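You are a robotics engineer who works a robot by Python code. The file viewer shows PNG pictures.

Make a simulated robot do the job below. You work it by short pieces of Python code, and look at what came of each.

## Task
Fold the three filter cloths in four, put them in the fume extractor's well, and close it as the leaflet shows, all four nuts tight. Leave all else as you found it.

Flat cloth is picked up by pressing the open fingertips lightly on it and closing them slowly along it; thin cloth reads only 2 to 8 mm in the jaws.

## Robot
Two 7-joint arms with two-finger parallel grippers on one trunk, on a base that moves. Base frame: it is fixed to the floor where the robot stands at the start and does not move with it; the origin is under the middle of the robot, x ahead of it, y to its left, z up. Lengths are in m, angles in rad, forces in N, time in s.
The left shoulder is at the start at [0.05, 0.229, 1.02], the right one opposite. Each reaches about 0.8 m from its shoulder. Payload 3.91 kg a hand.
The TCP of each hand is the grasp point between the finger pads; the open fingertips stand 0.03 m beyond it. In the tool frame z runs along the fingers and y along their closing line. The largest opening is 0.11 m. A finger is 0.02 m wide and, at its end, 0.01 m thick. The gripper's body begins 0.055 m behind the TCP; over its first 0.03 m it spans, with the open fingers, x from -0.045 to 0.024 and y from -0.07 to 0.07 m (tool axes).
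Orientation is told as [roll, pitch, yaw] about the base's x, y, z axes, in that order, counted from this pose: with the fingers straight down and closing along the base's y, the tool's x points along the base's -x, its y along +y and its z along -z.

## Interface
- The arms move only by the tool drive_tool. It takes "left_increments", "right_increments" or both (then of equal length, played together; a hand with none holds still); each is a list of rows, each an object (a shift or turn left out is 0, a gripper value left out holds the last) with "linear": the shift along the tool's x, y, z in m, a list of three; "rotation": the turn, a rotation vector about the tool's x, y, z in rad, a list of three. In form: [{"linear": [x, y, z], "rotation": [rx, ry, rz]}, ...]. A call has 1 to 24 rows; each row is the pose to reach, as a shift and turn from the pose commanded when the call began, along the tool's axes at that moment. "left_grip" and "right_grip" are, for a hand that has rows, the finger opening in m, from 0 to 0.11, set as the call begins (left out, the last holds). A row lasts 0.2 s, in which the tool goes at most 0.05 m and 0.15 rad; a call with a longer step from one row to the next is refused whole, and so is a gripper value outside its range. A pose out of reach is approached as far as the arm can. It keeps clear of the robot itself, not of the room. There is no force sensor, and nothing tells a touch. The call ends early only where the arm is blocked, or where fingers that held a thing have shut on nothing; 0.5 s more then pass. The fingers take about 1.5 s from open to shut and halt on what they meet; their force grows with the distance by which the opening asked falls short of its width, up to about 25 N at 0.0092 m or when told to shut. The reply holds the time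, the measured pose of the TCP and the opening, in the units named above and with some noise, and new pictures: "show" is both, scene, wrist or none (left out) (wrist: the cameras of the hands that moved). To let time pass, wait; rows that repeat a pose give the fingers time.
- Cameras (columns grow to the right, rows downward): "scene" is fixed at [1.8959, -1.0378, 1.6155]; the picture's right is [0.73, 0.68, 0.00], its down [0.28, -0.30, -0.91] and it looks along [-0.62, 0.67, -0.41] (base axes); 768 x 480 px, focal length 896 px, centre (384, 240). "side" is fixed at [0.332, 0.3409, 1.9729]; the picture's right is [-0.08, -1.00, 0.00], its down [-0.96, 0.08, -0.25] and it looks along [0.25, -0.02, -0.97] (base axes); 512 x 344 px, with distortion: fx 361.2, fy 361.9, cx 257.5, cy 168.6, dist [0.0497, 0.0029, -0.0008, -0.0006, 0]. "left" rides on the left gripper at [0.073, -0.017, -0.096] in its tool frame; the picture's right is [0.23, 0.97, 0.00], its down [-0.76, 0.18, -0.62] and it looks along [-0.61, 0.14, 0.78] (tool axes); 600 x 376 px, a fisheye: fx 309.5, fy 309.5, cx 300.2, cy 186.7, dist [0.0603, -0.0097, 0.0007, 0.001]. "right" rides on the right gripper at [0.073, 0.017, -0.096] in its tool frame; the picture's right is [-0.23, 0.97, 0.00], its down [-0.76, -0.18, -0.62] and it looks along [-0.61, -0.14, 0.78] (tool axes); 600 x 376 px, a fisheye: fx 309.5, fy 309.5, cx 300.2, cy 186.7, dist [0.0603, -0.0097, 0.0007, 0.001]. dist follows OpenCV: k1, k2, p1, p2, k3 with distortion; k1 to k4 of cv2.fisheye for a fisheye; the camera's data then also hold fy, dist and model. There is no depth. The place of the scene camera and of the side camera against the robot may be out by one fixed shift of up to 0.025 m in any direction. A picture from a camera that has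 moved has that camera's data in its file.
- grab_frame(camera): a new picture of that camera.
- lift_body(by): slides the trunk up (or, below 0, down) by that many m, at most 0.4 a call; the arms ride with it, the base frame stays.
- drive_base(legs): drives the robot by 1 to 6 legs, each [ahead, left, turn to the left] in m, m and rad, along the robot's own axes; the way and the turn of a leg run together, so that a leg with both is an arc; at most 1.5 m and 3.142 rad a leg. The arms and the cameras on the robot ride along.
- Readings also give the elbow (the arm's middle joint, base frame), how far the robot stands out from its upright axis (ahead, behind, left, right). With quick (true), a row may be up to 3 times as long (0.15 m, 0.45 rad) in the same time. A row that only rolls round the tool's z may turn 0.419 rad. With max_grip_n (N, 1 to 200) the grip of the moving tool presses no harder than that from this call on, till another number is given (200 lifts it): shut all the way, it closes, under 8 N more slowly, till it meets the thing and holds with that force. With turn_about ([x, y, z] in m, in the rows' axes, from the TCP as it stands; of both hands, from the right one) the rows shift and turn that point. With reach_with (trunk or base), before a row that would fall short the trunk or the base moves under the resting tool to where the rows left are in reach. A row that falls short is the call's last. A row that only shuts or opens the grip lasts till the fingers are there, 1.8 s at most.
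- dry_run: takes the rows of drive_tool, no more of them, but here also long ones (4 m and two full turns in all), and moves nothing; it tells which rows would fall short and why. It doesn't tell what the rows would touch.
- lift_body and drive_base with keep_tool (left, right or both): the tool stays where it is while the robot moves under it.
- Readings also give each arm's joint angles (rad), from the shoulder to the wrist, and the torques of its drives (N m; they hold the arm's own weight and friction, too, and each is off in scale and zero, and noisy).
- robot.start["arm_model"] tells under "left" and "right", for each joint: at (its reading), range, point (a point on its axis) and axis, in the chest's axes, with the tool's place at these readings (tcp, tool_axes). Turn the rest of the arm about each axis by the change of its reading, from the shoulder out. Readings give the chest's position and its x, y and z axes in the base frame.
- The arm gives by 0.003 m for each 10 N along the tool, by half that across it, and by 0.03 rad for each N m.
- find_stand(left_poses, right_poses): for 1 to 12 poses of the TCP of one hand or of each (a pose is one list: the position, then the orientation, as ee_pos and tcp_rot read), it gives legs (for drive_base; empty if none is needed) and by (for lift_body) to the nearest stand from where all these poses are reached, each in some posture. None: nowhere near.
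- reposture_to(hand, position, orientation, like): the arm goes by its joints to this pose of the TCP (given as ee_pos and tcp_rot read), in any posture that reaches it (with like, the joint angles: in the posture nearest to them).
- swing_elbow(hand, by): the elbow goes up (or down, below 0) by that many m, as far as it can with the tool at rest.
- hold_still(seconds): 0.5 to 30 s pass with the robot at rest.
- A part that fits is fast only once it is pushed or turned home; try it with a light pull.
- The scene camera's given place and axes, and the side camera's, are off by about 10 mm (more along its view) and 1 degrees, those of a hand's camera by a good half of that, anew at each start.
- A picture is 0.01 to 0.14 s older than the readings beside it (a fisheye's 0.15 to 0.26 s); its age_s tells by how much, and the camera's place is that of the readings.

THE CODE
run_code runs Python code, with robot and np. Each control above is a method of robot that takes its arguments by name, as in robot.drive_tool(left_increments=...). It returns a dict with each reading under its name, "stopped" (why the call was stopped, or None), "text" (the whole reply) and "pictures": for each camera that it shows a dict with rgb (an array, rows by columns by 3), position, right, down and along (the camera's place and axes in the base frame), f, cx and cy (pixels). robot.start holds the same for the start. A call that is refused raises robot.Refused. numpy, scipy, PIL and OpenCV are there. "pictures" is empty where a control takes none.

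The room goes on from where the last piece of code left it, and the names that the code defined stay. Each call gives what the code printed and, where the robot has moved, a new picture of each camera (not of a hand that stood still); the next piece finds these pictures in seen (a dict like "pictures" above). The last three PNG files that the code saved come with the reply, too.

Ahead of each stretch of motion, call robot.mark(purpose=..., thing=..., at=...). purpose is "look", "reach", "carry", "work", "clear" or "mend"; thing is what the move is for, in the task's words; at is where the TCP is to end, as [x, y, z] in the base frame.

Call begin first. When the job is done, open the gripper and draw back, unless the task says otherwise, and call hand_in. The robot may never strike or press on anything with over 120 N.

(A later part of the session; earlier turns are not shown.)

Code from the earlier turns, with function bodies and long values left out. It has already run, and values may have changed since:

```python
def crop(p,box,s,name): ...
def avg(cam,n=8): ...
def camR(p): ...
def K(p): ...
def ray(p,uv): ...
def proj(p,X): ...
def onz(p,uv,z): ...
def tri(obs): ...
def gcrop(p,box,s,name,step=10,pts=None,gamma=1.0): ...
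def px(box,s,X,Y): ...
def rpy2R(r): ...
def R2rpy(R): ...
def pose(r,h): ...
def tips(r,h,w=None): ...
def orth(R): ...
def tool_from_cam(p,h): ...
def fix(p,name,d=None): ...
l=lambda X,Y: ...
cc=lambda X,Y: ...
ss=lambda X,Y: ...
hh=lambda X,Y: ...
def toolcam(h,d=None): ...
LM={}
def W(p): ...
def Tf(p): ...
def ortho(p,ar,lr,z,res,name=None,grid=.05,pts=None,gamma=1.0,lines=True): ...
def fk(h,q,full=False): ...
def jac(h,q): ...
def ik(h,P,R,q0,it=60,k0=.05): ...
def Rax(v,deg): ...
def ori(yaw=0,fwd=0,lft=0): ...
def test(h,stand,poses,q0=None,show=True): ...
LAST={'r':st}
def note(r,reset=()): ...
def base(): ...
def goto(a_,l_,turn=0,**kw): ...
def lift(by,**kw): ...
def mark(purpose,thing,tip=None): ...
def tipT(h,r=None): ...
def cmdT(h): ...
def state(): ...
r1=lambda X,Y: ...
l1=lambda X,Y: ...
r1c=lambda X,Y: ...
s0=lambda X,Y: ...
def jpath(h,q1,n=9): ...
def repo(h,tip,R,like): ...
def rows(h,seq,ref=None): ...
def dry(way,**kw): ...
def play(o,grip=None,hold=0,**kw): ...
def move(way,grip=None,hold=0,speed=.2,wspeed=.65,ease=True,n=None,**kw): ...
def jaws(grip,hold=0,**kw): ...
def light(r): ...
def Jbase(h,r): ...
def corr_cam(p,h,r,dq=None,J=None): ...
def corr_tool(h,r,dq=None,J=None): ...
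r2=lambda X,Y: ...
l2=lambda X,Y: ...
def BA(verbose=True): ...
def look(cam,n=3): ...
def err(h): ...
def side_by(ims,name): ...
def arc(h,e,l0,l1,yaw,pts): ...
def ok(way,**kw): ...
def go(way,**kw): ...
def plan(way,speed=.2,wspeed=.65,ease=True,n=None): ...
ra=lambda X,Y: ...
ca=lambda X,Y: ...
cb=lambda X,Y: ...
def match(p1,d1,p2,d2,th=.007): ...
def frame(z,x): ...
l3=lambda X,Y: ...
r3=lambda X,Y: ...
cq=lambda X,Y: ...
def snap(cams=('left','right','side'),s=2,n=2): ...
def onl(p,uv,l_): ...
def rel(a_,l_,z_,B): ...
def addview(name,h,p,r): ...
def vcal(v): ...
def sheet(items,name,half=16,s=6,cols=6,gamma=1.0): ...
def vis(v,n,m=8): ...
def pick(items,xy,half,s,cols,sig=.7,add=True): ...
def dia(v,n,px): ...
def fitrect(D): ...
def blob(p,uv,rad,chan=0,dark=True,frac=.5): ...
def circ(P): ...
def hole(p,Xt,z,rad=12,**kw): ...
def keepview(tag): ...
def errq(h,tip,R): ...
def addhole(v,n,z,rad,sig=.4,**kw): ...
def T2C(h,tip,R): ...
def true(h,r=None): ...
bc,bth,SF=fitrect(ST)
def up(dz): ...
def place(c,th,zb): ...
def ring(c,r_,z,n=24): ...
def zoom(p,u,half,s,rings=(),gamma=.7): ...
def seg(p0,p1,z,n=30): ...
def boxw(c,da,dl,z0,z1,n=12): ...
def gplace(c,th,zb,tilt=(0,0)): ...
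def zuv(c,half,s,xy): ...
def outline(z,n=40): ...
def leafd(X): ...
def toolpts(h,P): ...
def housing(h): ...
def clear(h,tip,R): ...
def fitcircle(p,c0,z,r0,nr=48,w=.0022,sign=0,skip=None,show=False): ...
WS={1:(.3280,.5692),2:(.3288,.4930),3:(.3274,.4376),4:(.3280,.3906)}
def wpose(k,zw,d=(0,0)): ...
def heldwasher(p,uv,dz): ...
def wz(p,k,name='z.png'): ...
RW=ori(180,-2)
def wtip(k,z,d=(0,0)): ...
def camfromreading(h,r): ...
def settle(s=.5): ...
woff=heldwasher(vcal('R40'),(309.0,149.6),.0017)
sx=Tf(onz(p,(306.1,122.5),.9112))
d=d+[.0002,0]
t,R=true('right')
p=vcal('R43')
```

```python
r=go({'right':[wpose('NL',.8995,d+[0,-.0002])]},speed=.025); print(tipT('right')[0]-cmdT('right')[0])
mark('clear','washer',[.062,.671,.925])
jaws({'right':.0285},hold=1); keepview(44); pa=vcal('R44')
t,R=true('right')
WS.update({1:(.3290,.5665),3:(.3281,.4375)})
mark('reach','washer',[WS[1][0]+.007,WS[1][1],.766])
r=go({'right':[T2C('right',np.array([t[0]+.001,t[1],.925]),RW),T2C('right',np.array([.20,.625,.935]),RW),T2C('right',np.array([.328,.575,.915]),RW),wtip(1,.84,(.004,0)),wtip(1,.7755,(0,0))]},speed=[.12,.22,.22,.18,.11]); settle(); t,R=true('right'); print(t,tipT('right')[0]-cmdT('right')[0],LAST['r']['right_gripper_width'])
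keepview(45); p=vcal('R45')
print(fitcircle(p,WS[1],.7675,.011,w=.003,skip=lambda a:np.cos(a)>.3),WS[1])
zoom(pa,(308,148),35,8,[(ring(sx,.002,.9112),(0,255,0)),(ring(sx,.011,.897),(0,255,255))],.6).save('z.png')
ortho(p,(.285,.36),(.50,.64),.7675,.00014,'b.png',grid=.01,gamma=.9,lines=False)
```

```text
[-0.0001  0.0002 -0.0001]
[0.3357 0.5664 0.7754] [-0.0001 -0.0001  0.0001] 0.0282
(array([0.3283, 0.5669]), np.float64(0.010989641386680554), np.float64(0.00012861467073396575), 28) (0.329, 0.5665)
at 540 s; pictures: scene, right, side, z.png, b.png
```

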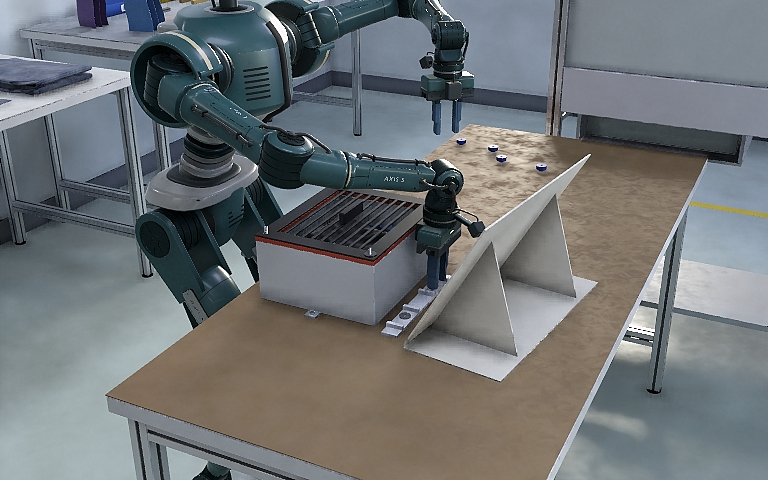

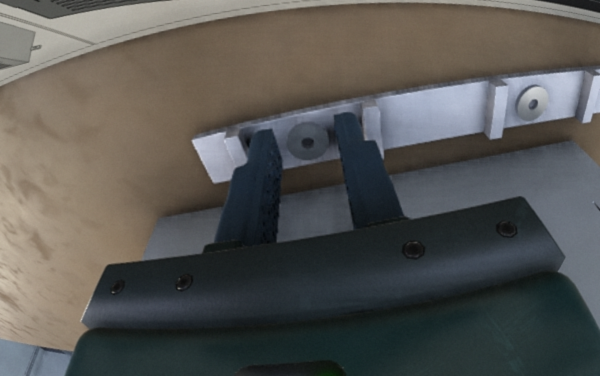

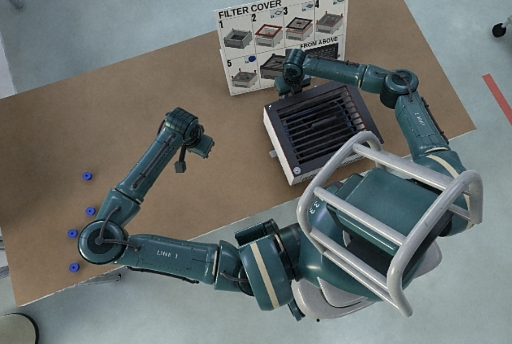

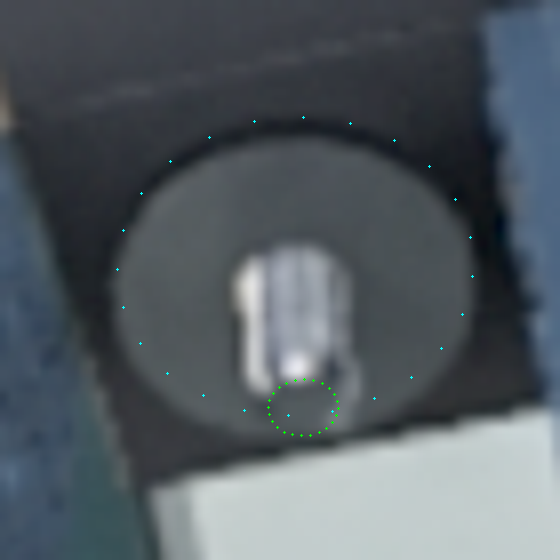

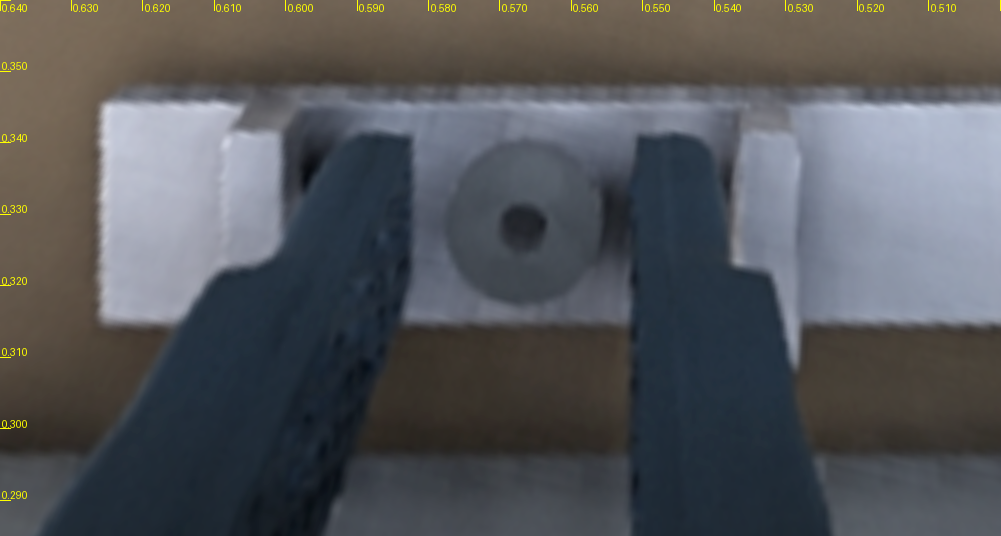

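```python
WS[1]=(.3283,.5669)
r=go({'right':[wtip(1,.7647,(-.0008,.0007))]},speed=.025); print(true('right')[0],tipT('right')[0]-cmdT('right')[0])
jaws({'right':.0},max_grip_n=10); w=LAST['r']['right_gripper_width']; print(w,true('right')[0],tipT('right')[0]-cmdT('right')[0])
keepview(46)
if w>.019:
    mark('carry','washer onto the far left stud',[.282,.67,.897])
    r=go({'right':[wtip(1,.785,(.0005,.0007)),wtip(1,.85,(.003,.002)),T2C('right',np.array([.322,.60,.925]),RW),wpose('FL',.9385)]},speed=[.06,.16,.18,.16]); settle()
    t,R=true('right'); print(t+woff,SF['FL'],tipT('right')[0]-cmdT('right')[0],LAST['r']['right_gripper_width'])
    keepview(47); p=vcal('R47')
    zoom(p,(308,135),35,12,[(ring(SF['FL'],.002,.9112),(0,255,0)),(ring(SF['FL'],.0037,.895),(0,255,255)),(ring(t+woff,.0033,(t+woff)[2]),(255,255,0))],.7).save('z.png')
```

```text
[0.3349 0.5673 0.7659] [ 0.0006 -0.0004  0.0013]
0.0213 [0.3345 0.5677 0.7659] [0.0002 0.0001 0.0013]
[0.2766 0.6705 0.9385] [0.2764 0.6704] [0.0002 0.0002 0.0001] 0.0213
at 545 s; pictures: scene, right, side, z.png
```

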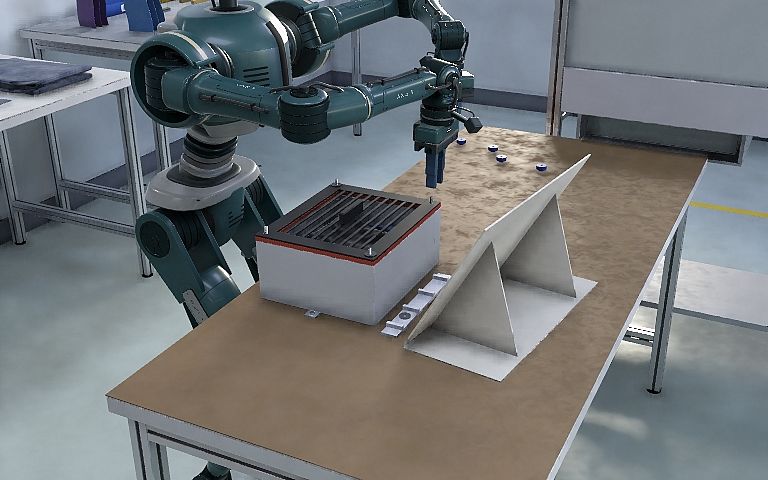

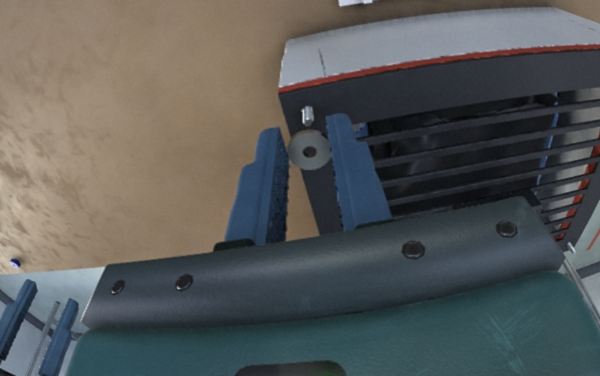

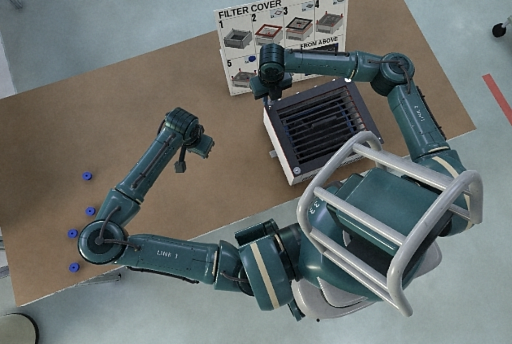

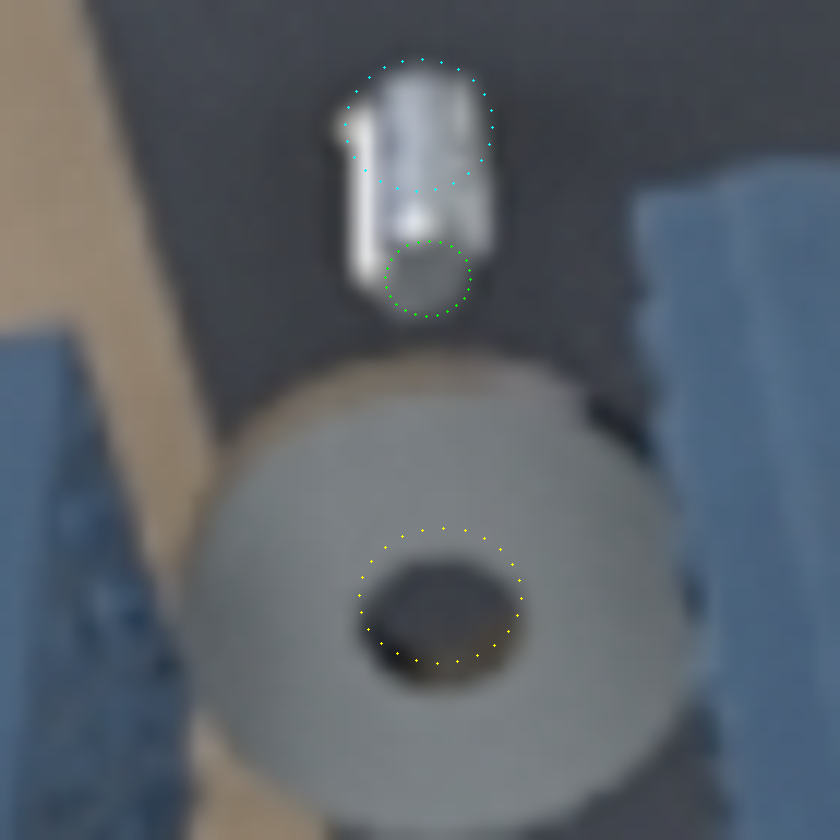

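```python
woff=heldwasher(p,zuv((308,135),35,12,(442,626)),.0017); sx=Tf(onz(p,zuv((308,135),35,12,(424,280)),.9112)); d=sx[:2]-SF['FL']; print(woff,sx,d)
r=go({'right':[wpose('FL',.916,d),wpose('FL',.9075,d),wpose('FL',.9025,d)]},speed=[.04,.014,.022]); t,R=true('right'); e_=tipT('right')[0]-cmdT('right')[0]; print(t+woff,e_,LAST['r']['right_gripper_width'])
keepview(48); p=vcal('R48')
zoom(p,(308,148),35,12,[(ring(sx,.002,.9112),(0,255,0))],.6).save('z.png')
```

```text
[-0.0067 -0.0006  0.0017] [0.2763 0.6706 0.9112] [-0.      0.0002]
[0.2766 0.6703 0.9025] [ 0.0003 -0.0003  0.0001] 0.0213
at 547 s; pictures: scene, right, side, z.png
```

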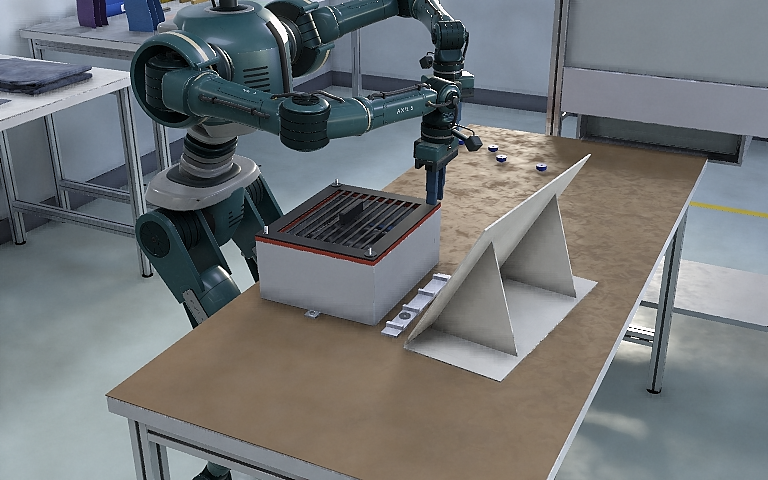

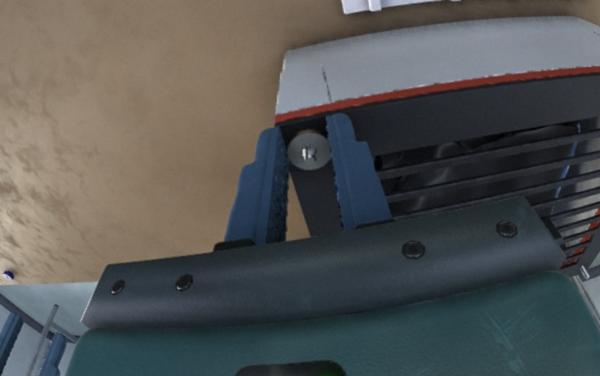

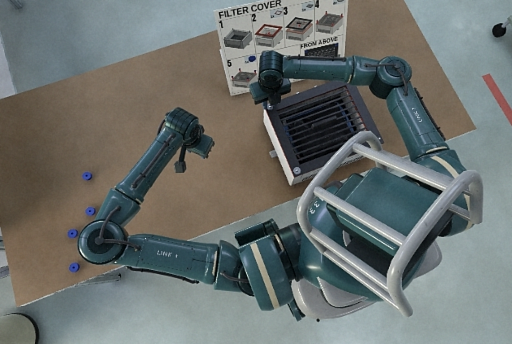

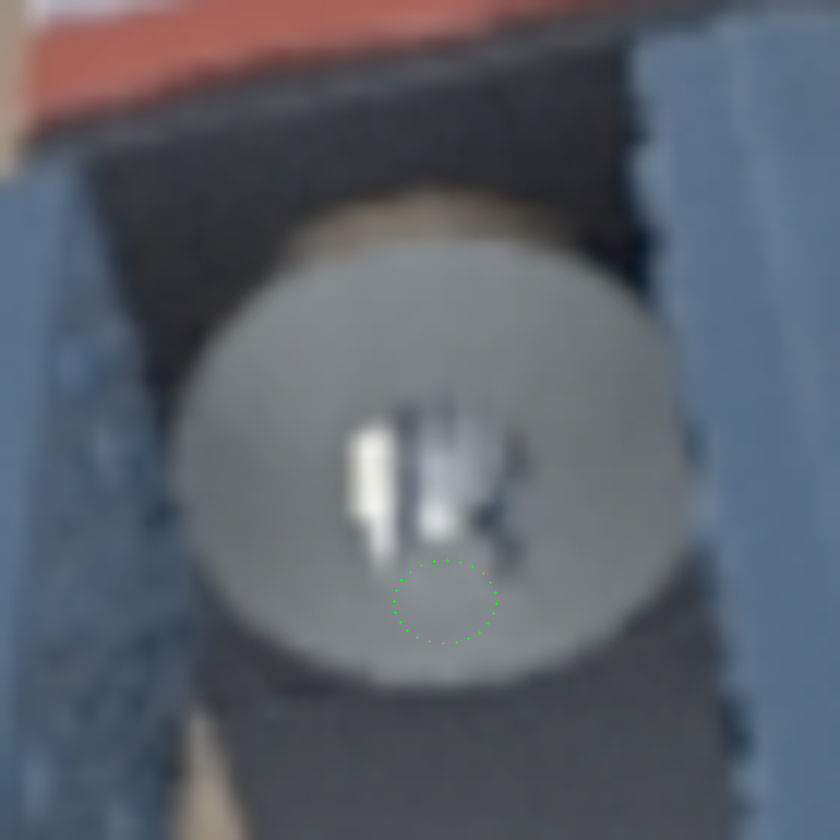

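```python
mark('clear','washer',[.283,.671,.925])
jaws({'right':.027},hold=1); keepview(49); pa=vcal('R49')
t,R=true('right')
mark('reach','washer',[WS[3][0]+.007,WS[3][1],.766])
r=go({'right':[T2C('right',np.array([t[0]+.001,t[1],.924]),RW),T2C('right',np.array([.322,.50,.925]),RW),wtip(3,.85,(.004,.002)),wtip(3,.7765,(-.0005,-.001))]},speed=[.12,.22,.18,.11]); settle(); t,R=true('right'); print(t,tipT('right')[0]-cmdT('right')[0],LAST['r']['right_gripper_width'])
keepview(50); p=vcal('R50')
print(fitcircle(p,WS[3],.7675,.011,w=.003,skip=lambda a:np.cos(a)>.3),WS[3])
zoom(pa,(308,148),35,8,[(ring(sx,.002,.9112),(0,255,0)),(ring(sx,.011,.897),(0,255,255))],.6).save('z.png')
ortho(p,(.305,.355),(.40,.48),.7675,.00008,'b.png',grid=.005,gamma=.8,lines=False)
ortho(p,(.305,.355),(.40,.48),t[2],.00008,'c.png',grid=.005,gamma=.8,lines=False); side_by(['b.png','c.png'],'d.png')
```

```text
[0.3346 0.4366 0.7773] [0.0002 0.0002 0.0009] 0.0273
(array([0.3278, 0.4362]), np.float64(0.010907475130814923), np.float64(0.00014440171613896643), 25) (0.3281, 0.4375)
at 552 s; pictures: scene, right, side, b.png, c.png, d.png
```

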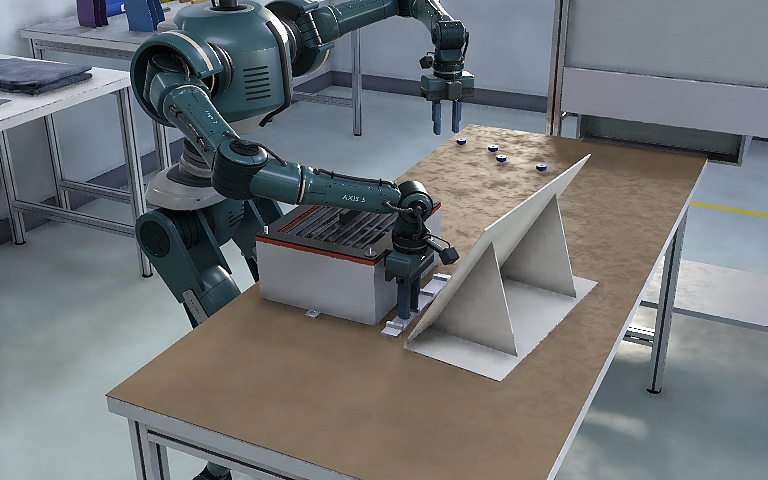

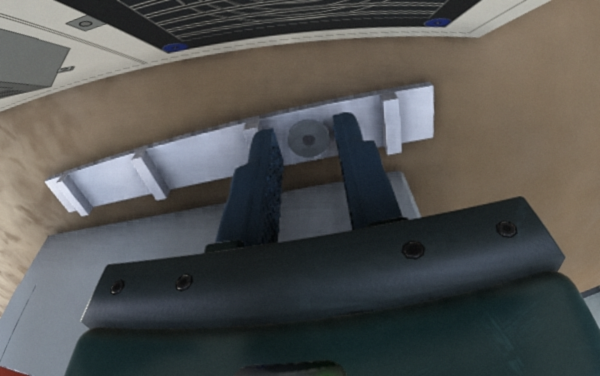

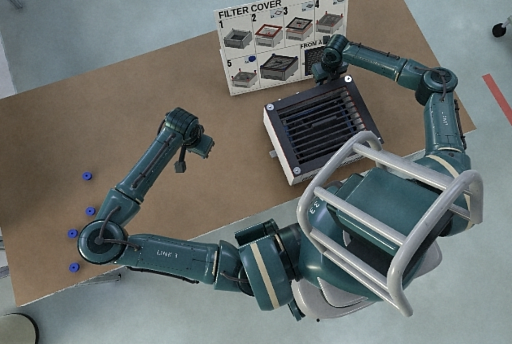

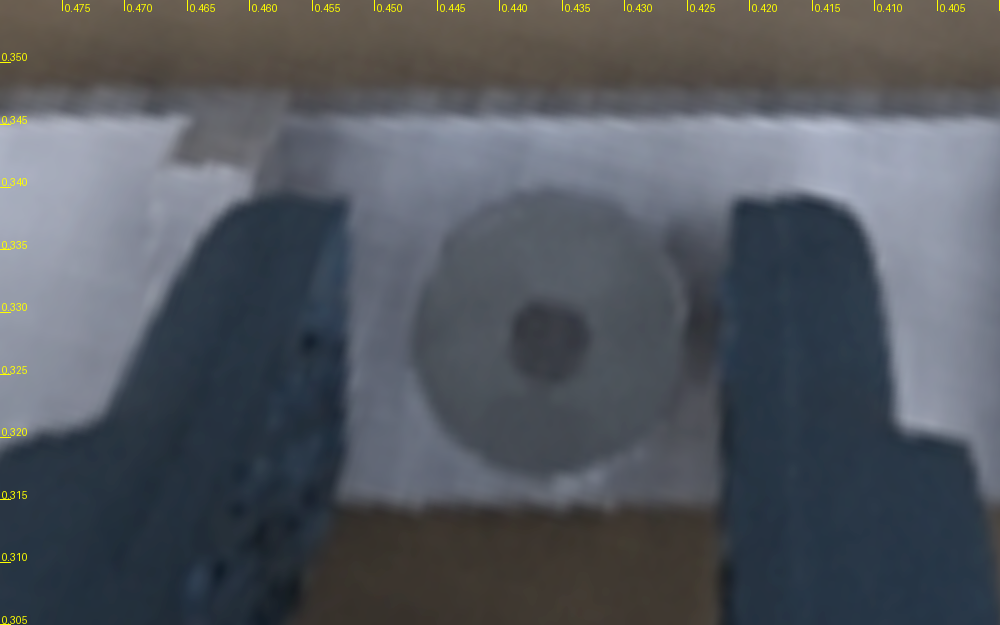

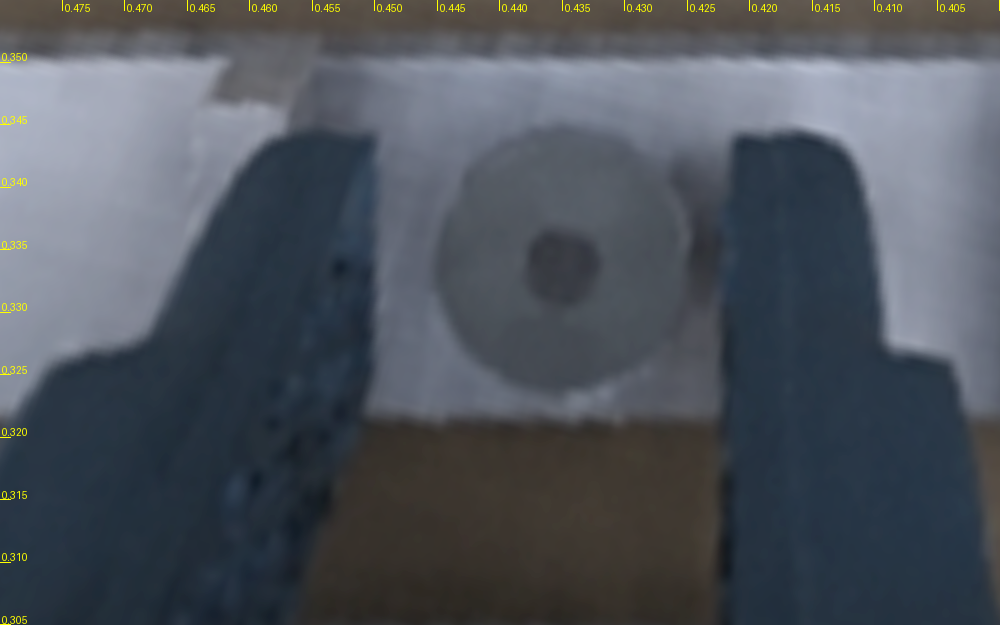

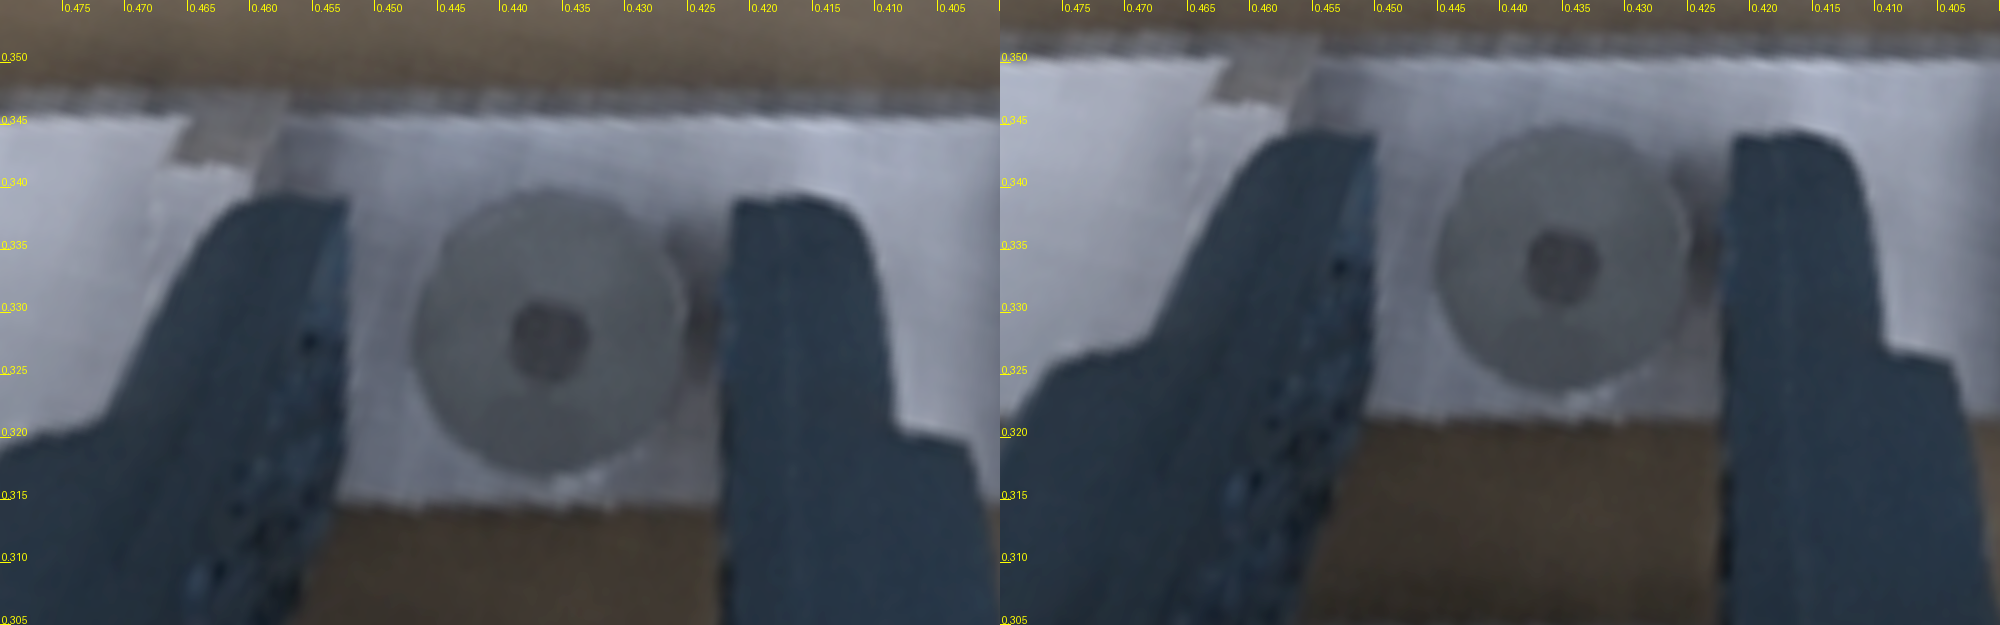

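```python
WS[3]=(.3278,.4362)
def w3(z,l_,a_=.3342): return T2C('right',np.array([a_,l_,z]),RW)
r=go({'right':[w3(.7752,.4340),w3(.7640,.4341)]},speed=[.008,.018]); settle(); print(true('right')[0],tipT('right')[0]-cmdT('right')[0],LAST['r']['right_joint torques'],LAST['r']['right_gripper_width'])
keepview(51); p=vcal('R51')
print(fitcircle(p,WS[3],.7675,.011,w=.002,skip=lambda a:np.cos(a)>.3),WS[3])
ortho(p,(.305,.355),(.40,.48),.7675,.00008,'b.png',grid=.005,gamma=.7,lines=False)
```

```text
[0.3349 0.4355 0.7675] [0.0007 0.0014 0.0035] [12.0, 1.56, 3.76, 0.87, -0.23, 0.22, -0.02] 0.0273
(array([0.3232, 0.4381]), np.float64(0.010255761560212951), np.float64(0.0002237709332128723), 28) (0.3278, 0.4362)
at 554 s; pictures: scene, right, side, b.png
```

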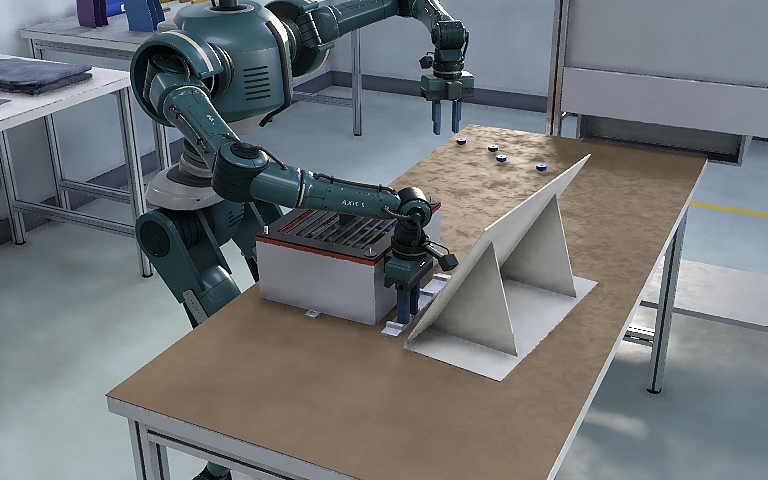

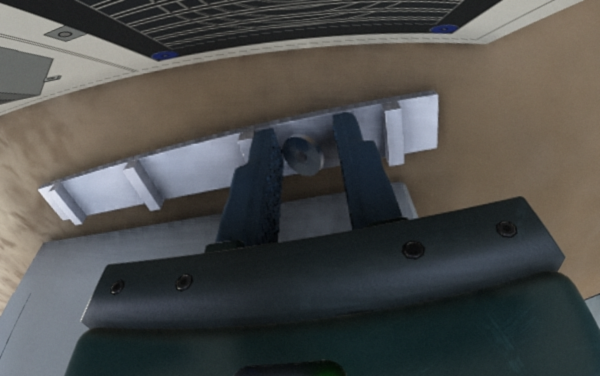

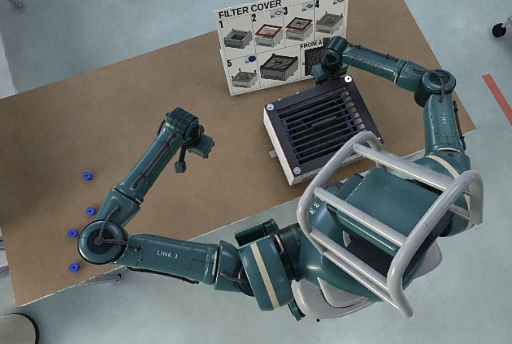

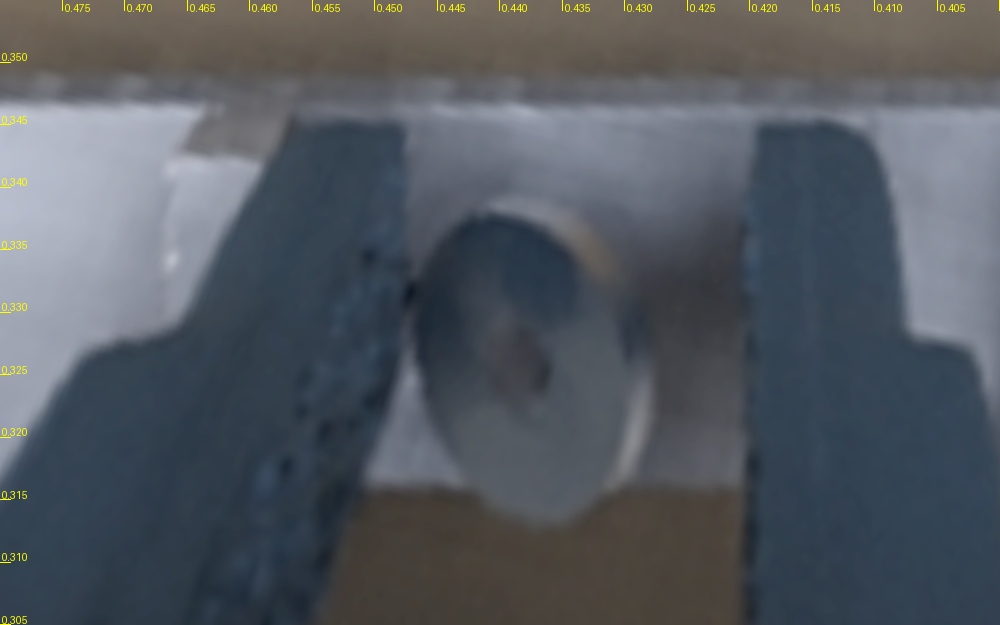

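```python
mark('mend','washer',[.3342,.434,.770])
r=go({'right':[w3(.7700,.4338)]},speed=.008); settle(); print(true('right')[0],tipT('right')[0]-cmdT('right')[0])
keepview(52); p=vcal('R52')
print(fitcircle(p,WS[3],.7675,.011,w=.003,skip=lambda a:np.cos(a)>.3),WS[3])
ortho(p,(.305,.355),(.40,.48),.7675,.00008,'b.png',grid=.005,gamma=.7,lines=False)
```

```text
[0.3349 0.4336 0.7704] [ 0.0007 -0.0002  0.0005]
(array([0.3286, 0.4356]), np.float64(0.011131387582046367), np.float64(8.317719424523473e-05), 25) (0.3278, 0.4362)
at 556 s; pictures: scene, right, side, b.png
```

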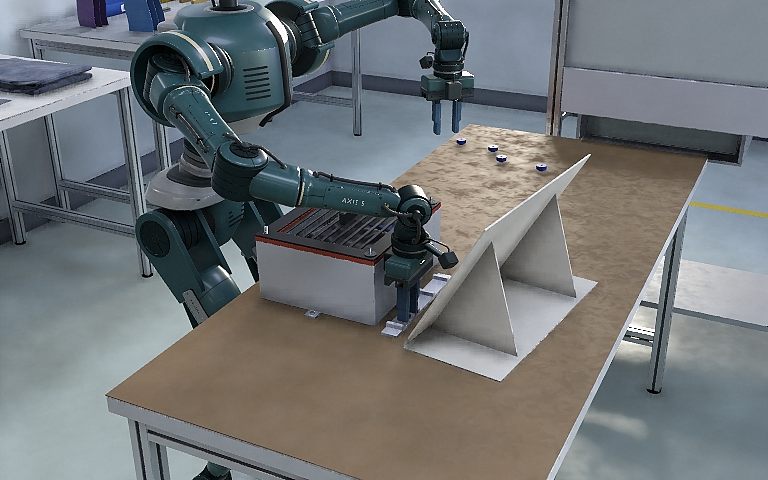

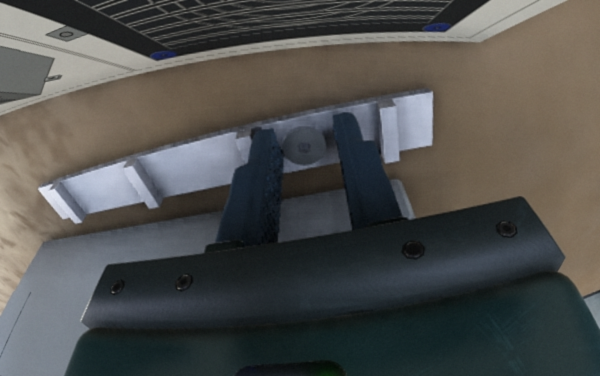

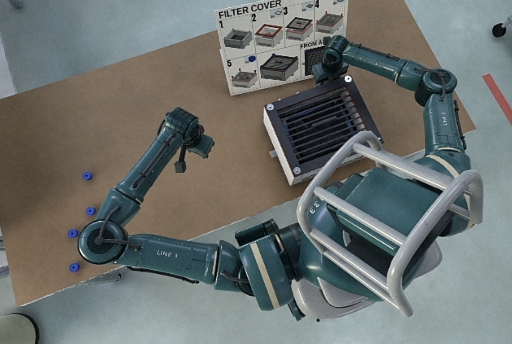

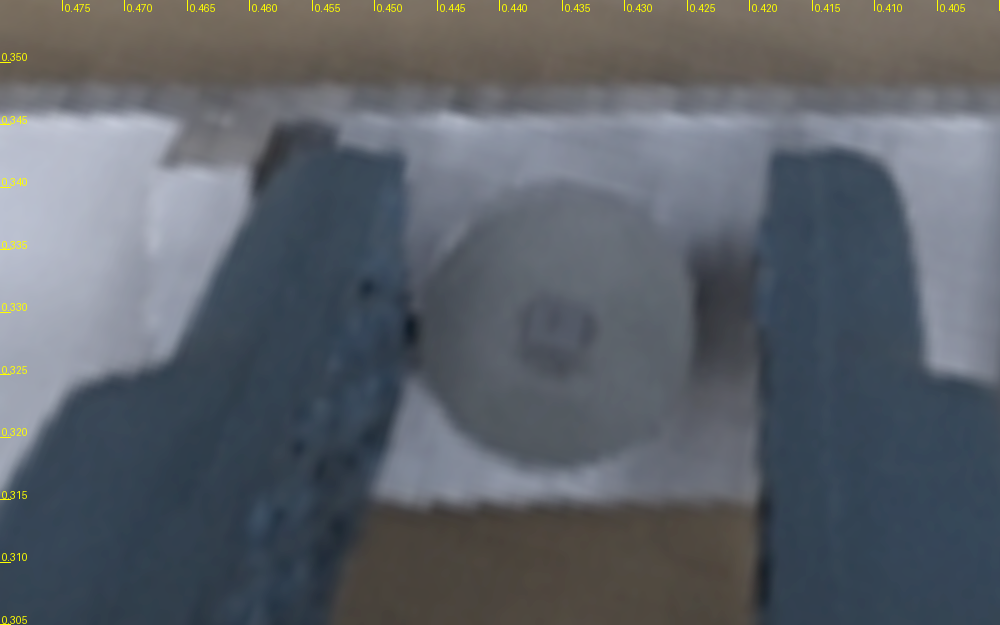

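```python
WS[3]=(.3286,.4356)
r=go({'right':[w3(.7692,.4351),w3(.7649,.4351)]},speed=[.004,.008]); settle(); print(true('right')[0],tipT('right')[0]-cmdT('right')[0])
keepview(53); p=vcal('R53')
print(fitcircle(p,WS[3],.7675,.011,w=.003,skip=lambda a:np.cos(a)>.3),WS[3])
ortho(p,(.305,.355),(.40,.48),.7675,.00008,'b.png',grid=.005,gamma=.7,lines=False)
```

```text
[0.3345 0.4352 0.7657] [0.0003 0.0001 0.0009]
(array([0.3287, 0.4358]), np.float64(0.011075597394655811), np.float64(0.00014835834327796803), 27) (0.3286, 0.4356)
at 558 s; pictures: scene, right, side, b.png
```

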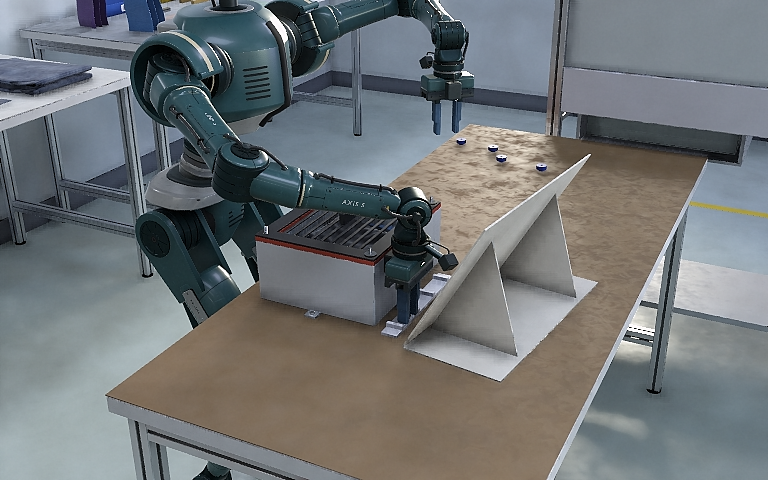

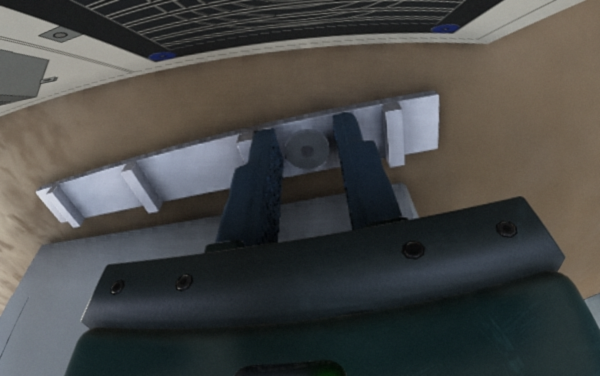

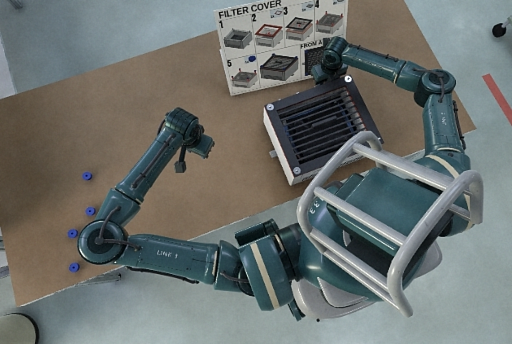

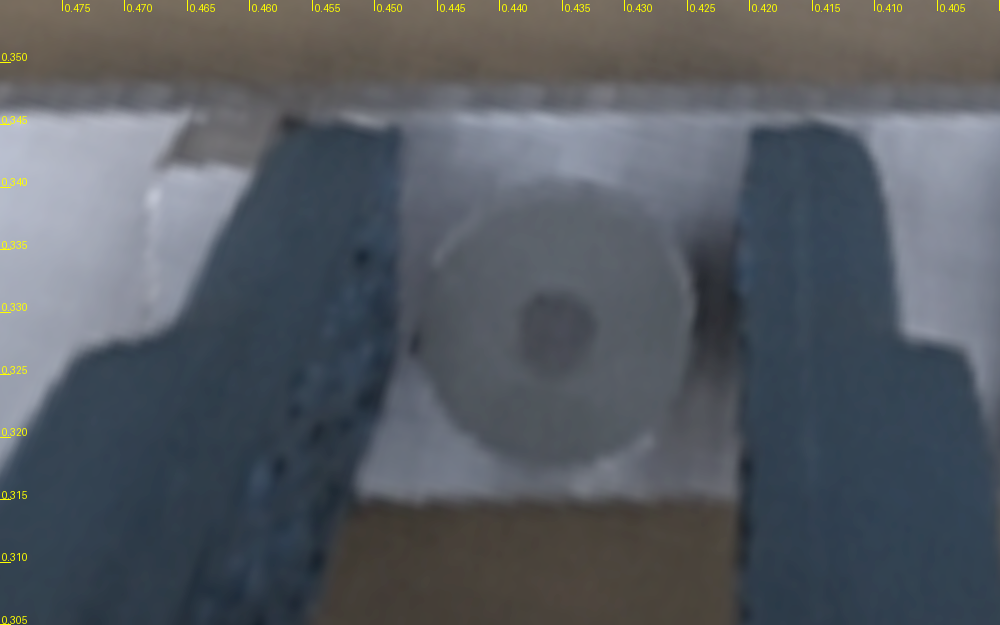

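```python
jaws({'right':.0},max_grip_n=10); w=LAST['r']['right_gripper_width']; print(w,true('right')[0],tipT('right')[0]-cmdT('right')[0])
keepview(54)
if w>.019:
    mark('carry','washer onto the near right stud',[.062,.40,.897])
    r=go({'right':[w3(.785,.4345,.3355),w3(.85,.434,.338),T2C('right',np.array([.315,.432,.932]),RW),T2C('right',np.array([.17,.415,.942]),RW),wpose('NR',.9385)]},speed=[.06,.16,.18,.22,.16]); settle()
    t,R=true('right'); print(t+woff,SF['NR'],tipT('right')[0]-cmdT('right')[0],LAST['r']['right_gripper_width'],LAST['r']['right_joint angles'])
    keepview(55); p=vcal('R55')
    zoom(p,(308,135),35,12,[(ring(SF['NR'],.002,.9112),(0,255,0)),(ring(SF['NR'],.0037,.895),(0,255,255)),(ring(t+woff,.0033,(t+woff)[2]),(255,255,0))],.7).save('z.png')
```

```text
0.0213 [0.3345 0.4355 0.7658] [0.0003 0.0004 0.0009]
[0.0562 0.401  0.9386] [0.0566 0.4002] [-0.0004  0.0008  0.0003] 0.0213 [1.452, 1.33, -1.443, 2.501, 1.607, -1.634, -1.974]
at 563 s; pictures: scene, right, side, z.png
```

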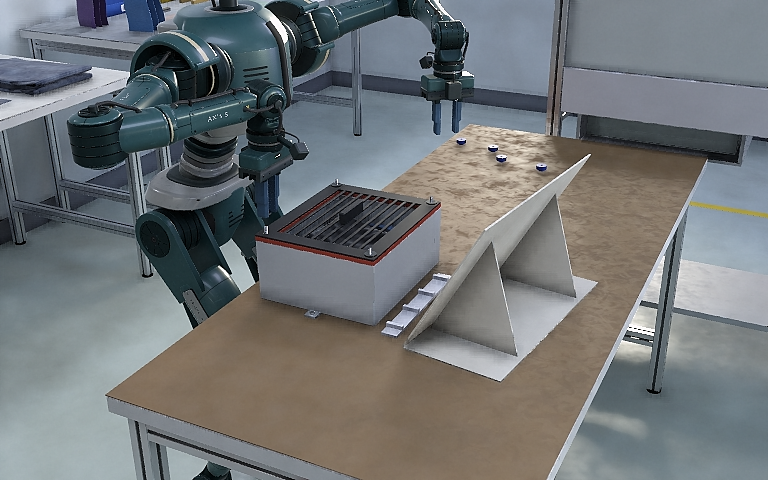

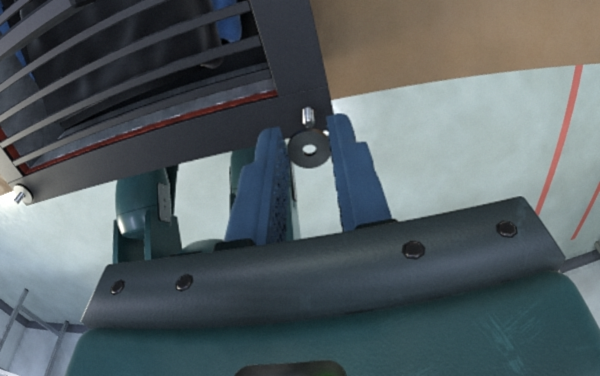

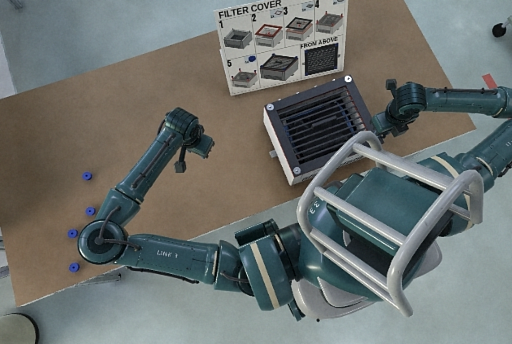

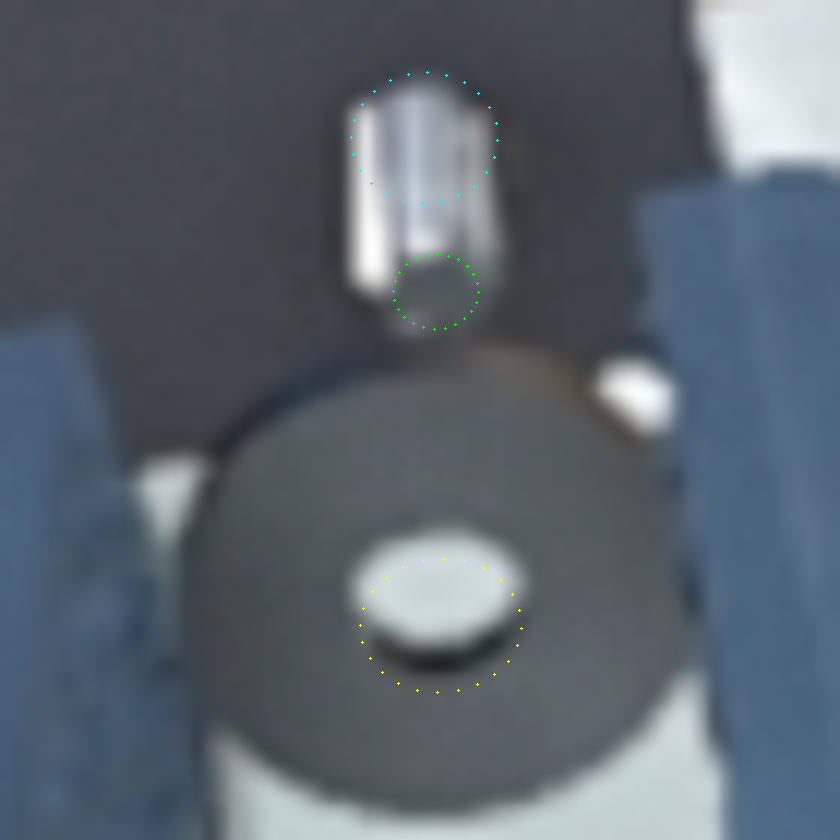

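```python
woff=heldwasher(p,zuv((308,135),35,12,(438,600)),.0017); sx=Tf(onz(p,zuv((308,135),35,12,(432,296)),.9112)); d=sx[:2]-SF['NR']+[.0001,-.0003]; print(woff,sx,d)
r=go({'right':[wpose('NR',.916,d),wpose('NR',.9075,d),wpose('NR',.9025,d)]},speed=[.04,.014,.022]); t,R=true('right'); e_=tipT('right')[0]-cmdT('right')[0]; print(t+woff,e_,LAST['r']['right_gripper_width'])
keepview(56); p=vcal('R56')
zoom(p,(308,148),35,12,[(ring(sx,.002,.9112),(0,255,0))],.6).save('z.png')
```

```text
[-0.0054 -0.0007  0.0017] [0.0564 0.4004 0.9112] [-0.0001 -0.0001]
[0.0567 0.4001 0.9025] [ 0.0002 -0.0001  0.0001] 0.0213
at 565 s; pictures: scene, right, side, z.png
```

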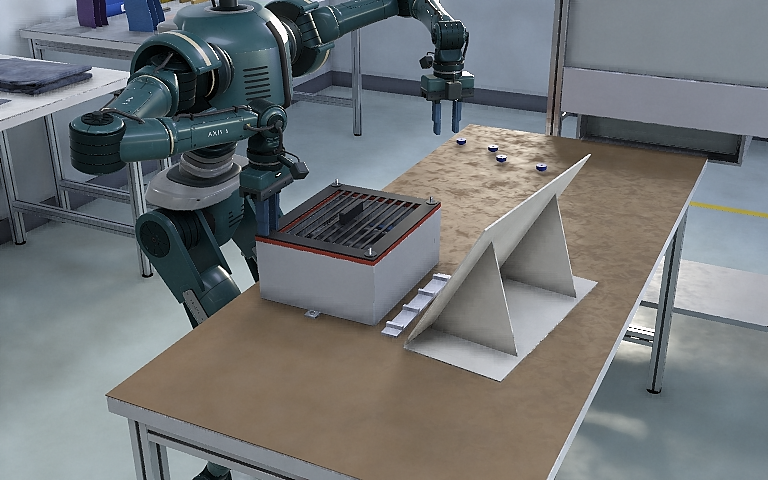

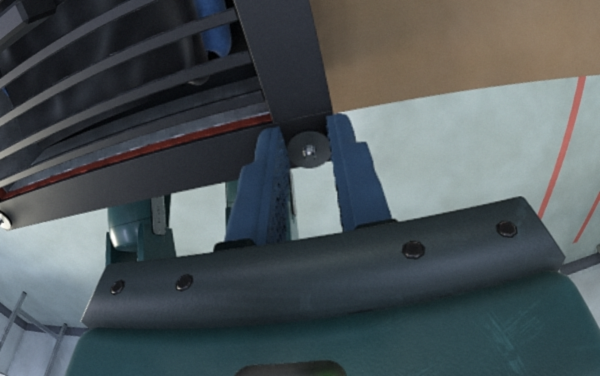

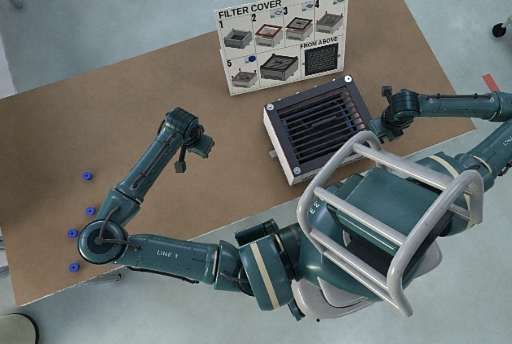

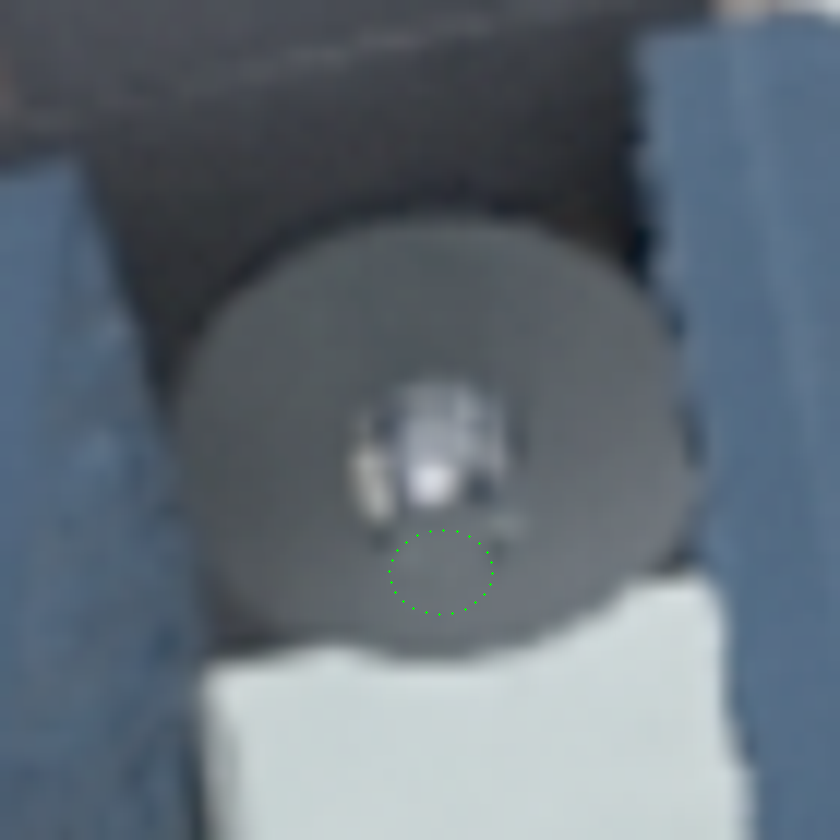

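```python
psd=look('side',6); psc=look('scene',6)
NU={k:Tf(LM[f'nut{k}']) for k in(1,2,3,4)}; print(NU)
gcrop(psc,(450,132,555,178),11,'a.png',10,gamma=.7)
qL=np.array(LAST['r']['left_joint angles']); qR=np.array(LAST['r']['right_joint angles'])
for st in([-.235,1.26,1.154],):
    test('left',st,[([*NU[2][:2],.80],ori(0)),([*NU[2][:2],.765],ori(70)),([*NU[1][:2],.765],ori(70))],qL)
    test('right',st,[([*NU[4][:2],.80],ori(180)),([*NU[4][:2],.765],ori(180)),([*NU[3][:2],.765],ori(180))],qR)
for st in([-.25,.535,1.154],):
    test('left',st,[([*SF['NL'],.95],ori(0)),([*SF['NL'],.905],ori(70)),([*SF['FL'],.905],ori(70))],qL)
    test('right',st,[([*SF['FR'],.905],ori(180)),([*SF['NR'],.905],ori(180))],qR)
for rw in ({'rotation':[0,0,.4]},{'rotation':[0,0,.4],'linear':[0,0,.0002]}):
    print(robot.dry_run(left_increments=[rw])['text'])
print({k:v for k,v in LAST['r'].items() if 'allow' in k})
```

```text
{1: array([0.0482, 1.4154, 0.7742]), 2: array([0.1521, 1.3952, 0.7744]), 3: array([0.2007, 1.3257, 0.7747]), 4: array([0.3189, 1.3059, 0.7749])}
left [0.152 1.395 0.8  ] err 0.0000 [ 1.3   0.7  -1.7   1.95  1.26 -1.38  1.3 ] elbow [0.06 1.67 1.08]
left [0.152 1.395 0.765] err 0.0000 [ 0.98  0.68 -1.42  1.9   1.07 -1.5   2.42] elbow [0.03 1.67 1.02]
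left [0.048 1.415 0.765] err 0.0000 [ 0.66  0.82 -1.26  2.26  0.86 -1.63  2.54] elbow [-0.04  1.7   0.98]
right [0.319 1.306 0.8  ] err 0.0000 [ 1.29 -0.16 -1.52  0.67  1.33 -1.41 -2.3 ] elbow [0.11 1.1  1.07]
right [0.319 1.306 0.765] err 0.0000 [ 1.22 -0.21 -1.49  0.54  1.27 -1.36 -2.37] elbow [0.1  1.12 1.05]
right [0.201 1.326 0.765] err 0.0000 [ 1.21  0.01 -1.64  1.27  1.24 -1.4  -1.84] elbow [0.1  1.05 1.04]
left [0.056 0.67  0.95 ] err 0.0000 [ 1.78  0.78 -1.72  2.35  1.67 -1.47  1.55] elbow [0.03 0.97 1.2 ]
left [0.056 0.67  0.905] err 0.0000 [ 1.57  0.78 -1.69  2.34  1.49 -1.49  2.78] elbow [0.03 0.97 1.15]
left [0.276 0.67  0.905] err 0.0000 [ 1.55  0.51 -1.63  1.43  1.56 -1.5   2.15] elbow [0.08 0.9  1.15]
right [0.277 0.4   0.905] err 0.0000 [ 1.54  0.51 -1.62  1.43  1.55 -1.51 -2.22] elbow [0.08 0.17 1.14]
right [0.057 0.4   0.905] err 0.0000 [ 1.59  0.78 -1.71  2.34  1.5  -1.47 -1.58] elbow [0.03 0.1  1.16]
every row is in reach
every row is in reach
{"right joints allow a turn about the tool's z of": [4.887, -0.873]}
at 565 s; pictures: scene, side, a.png
```

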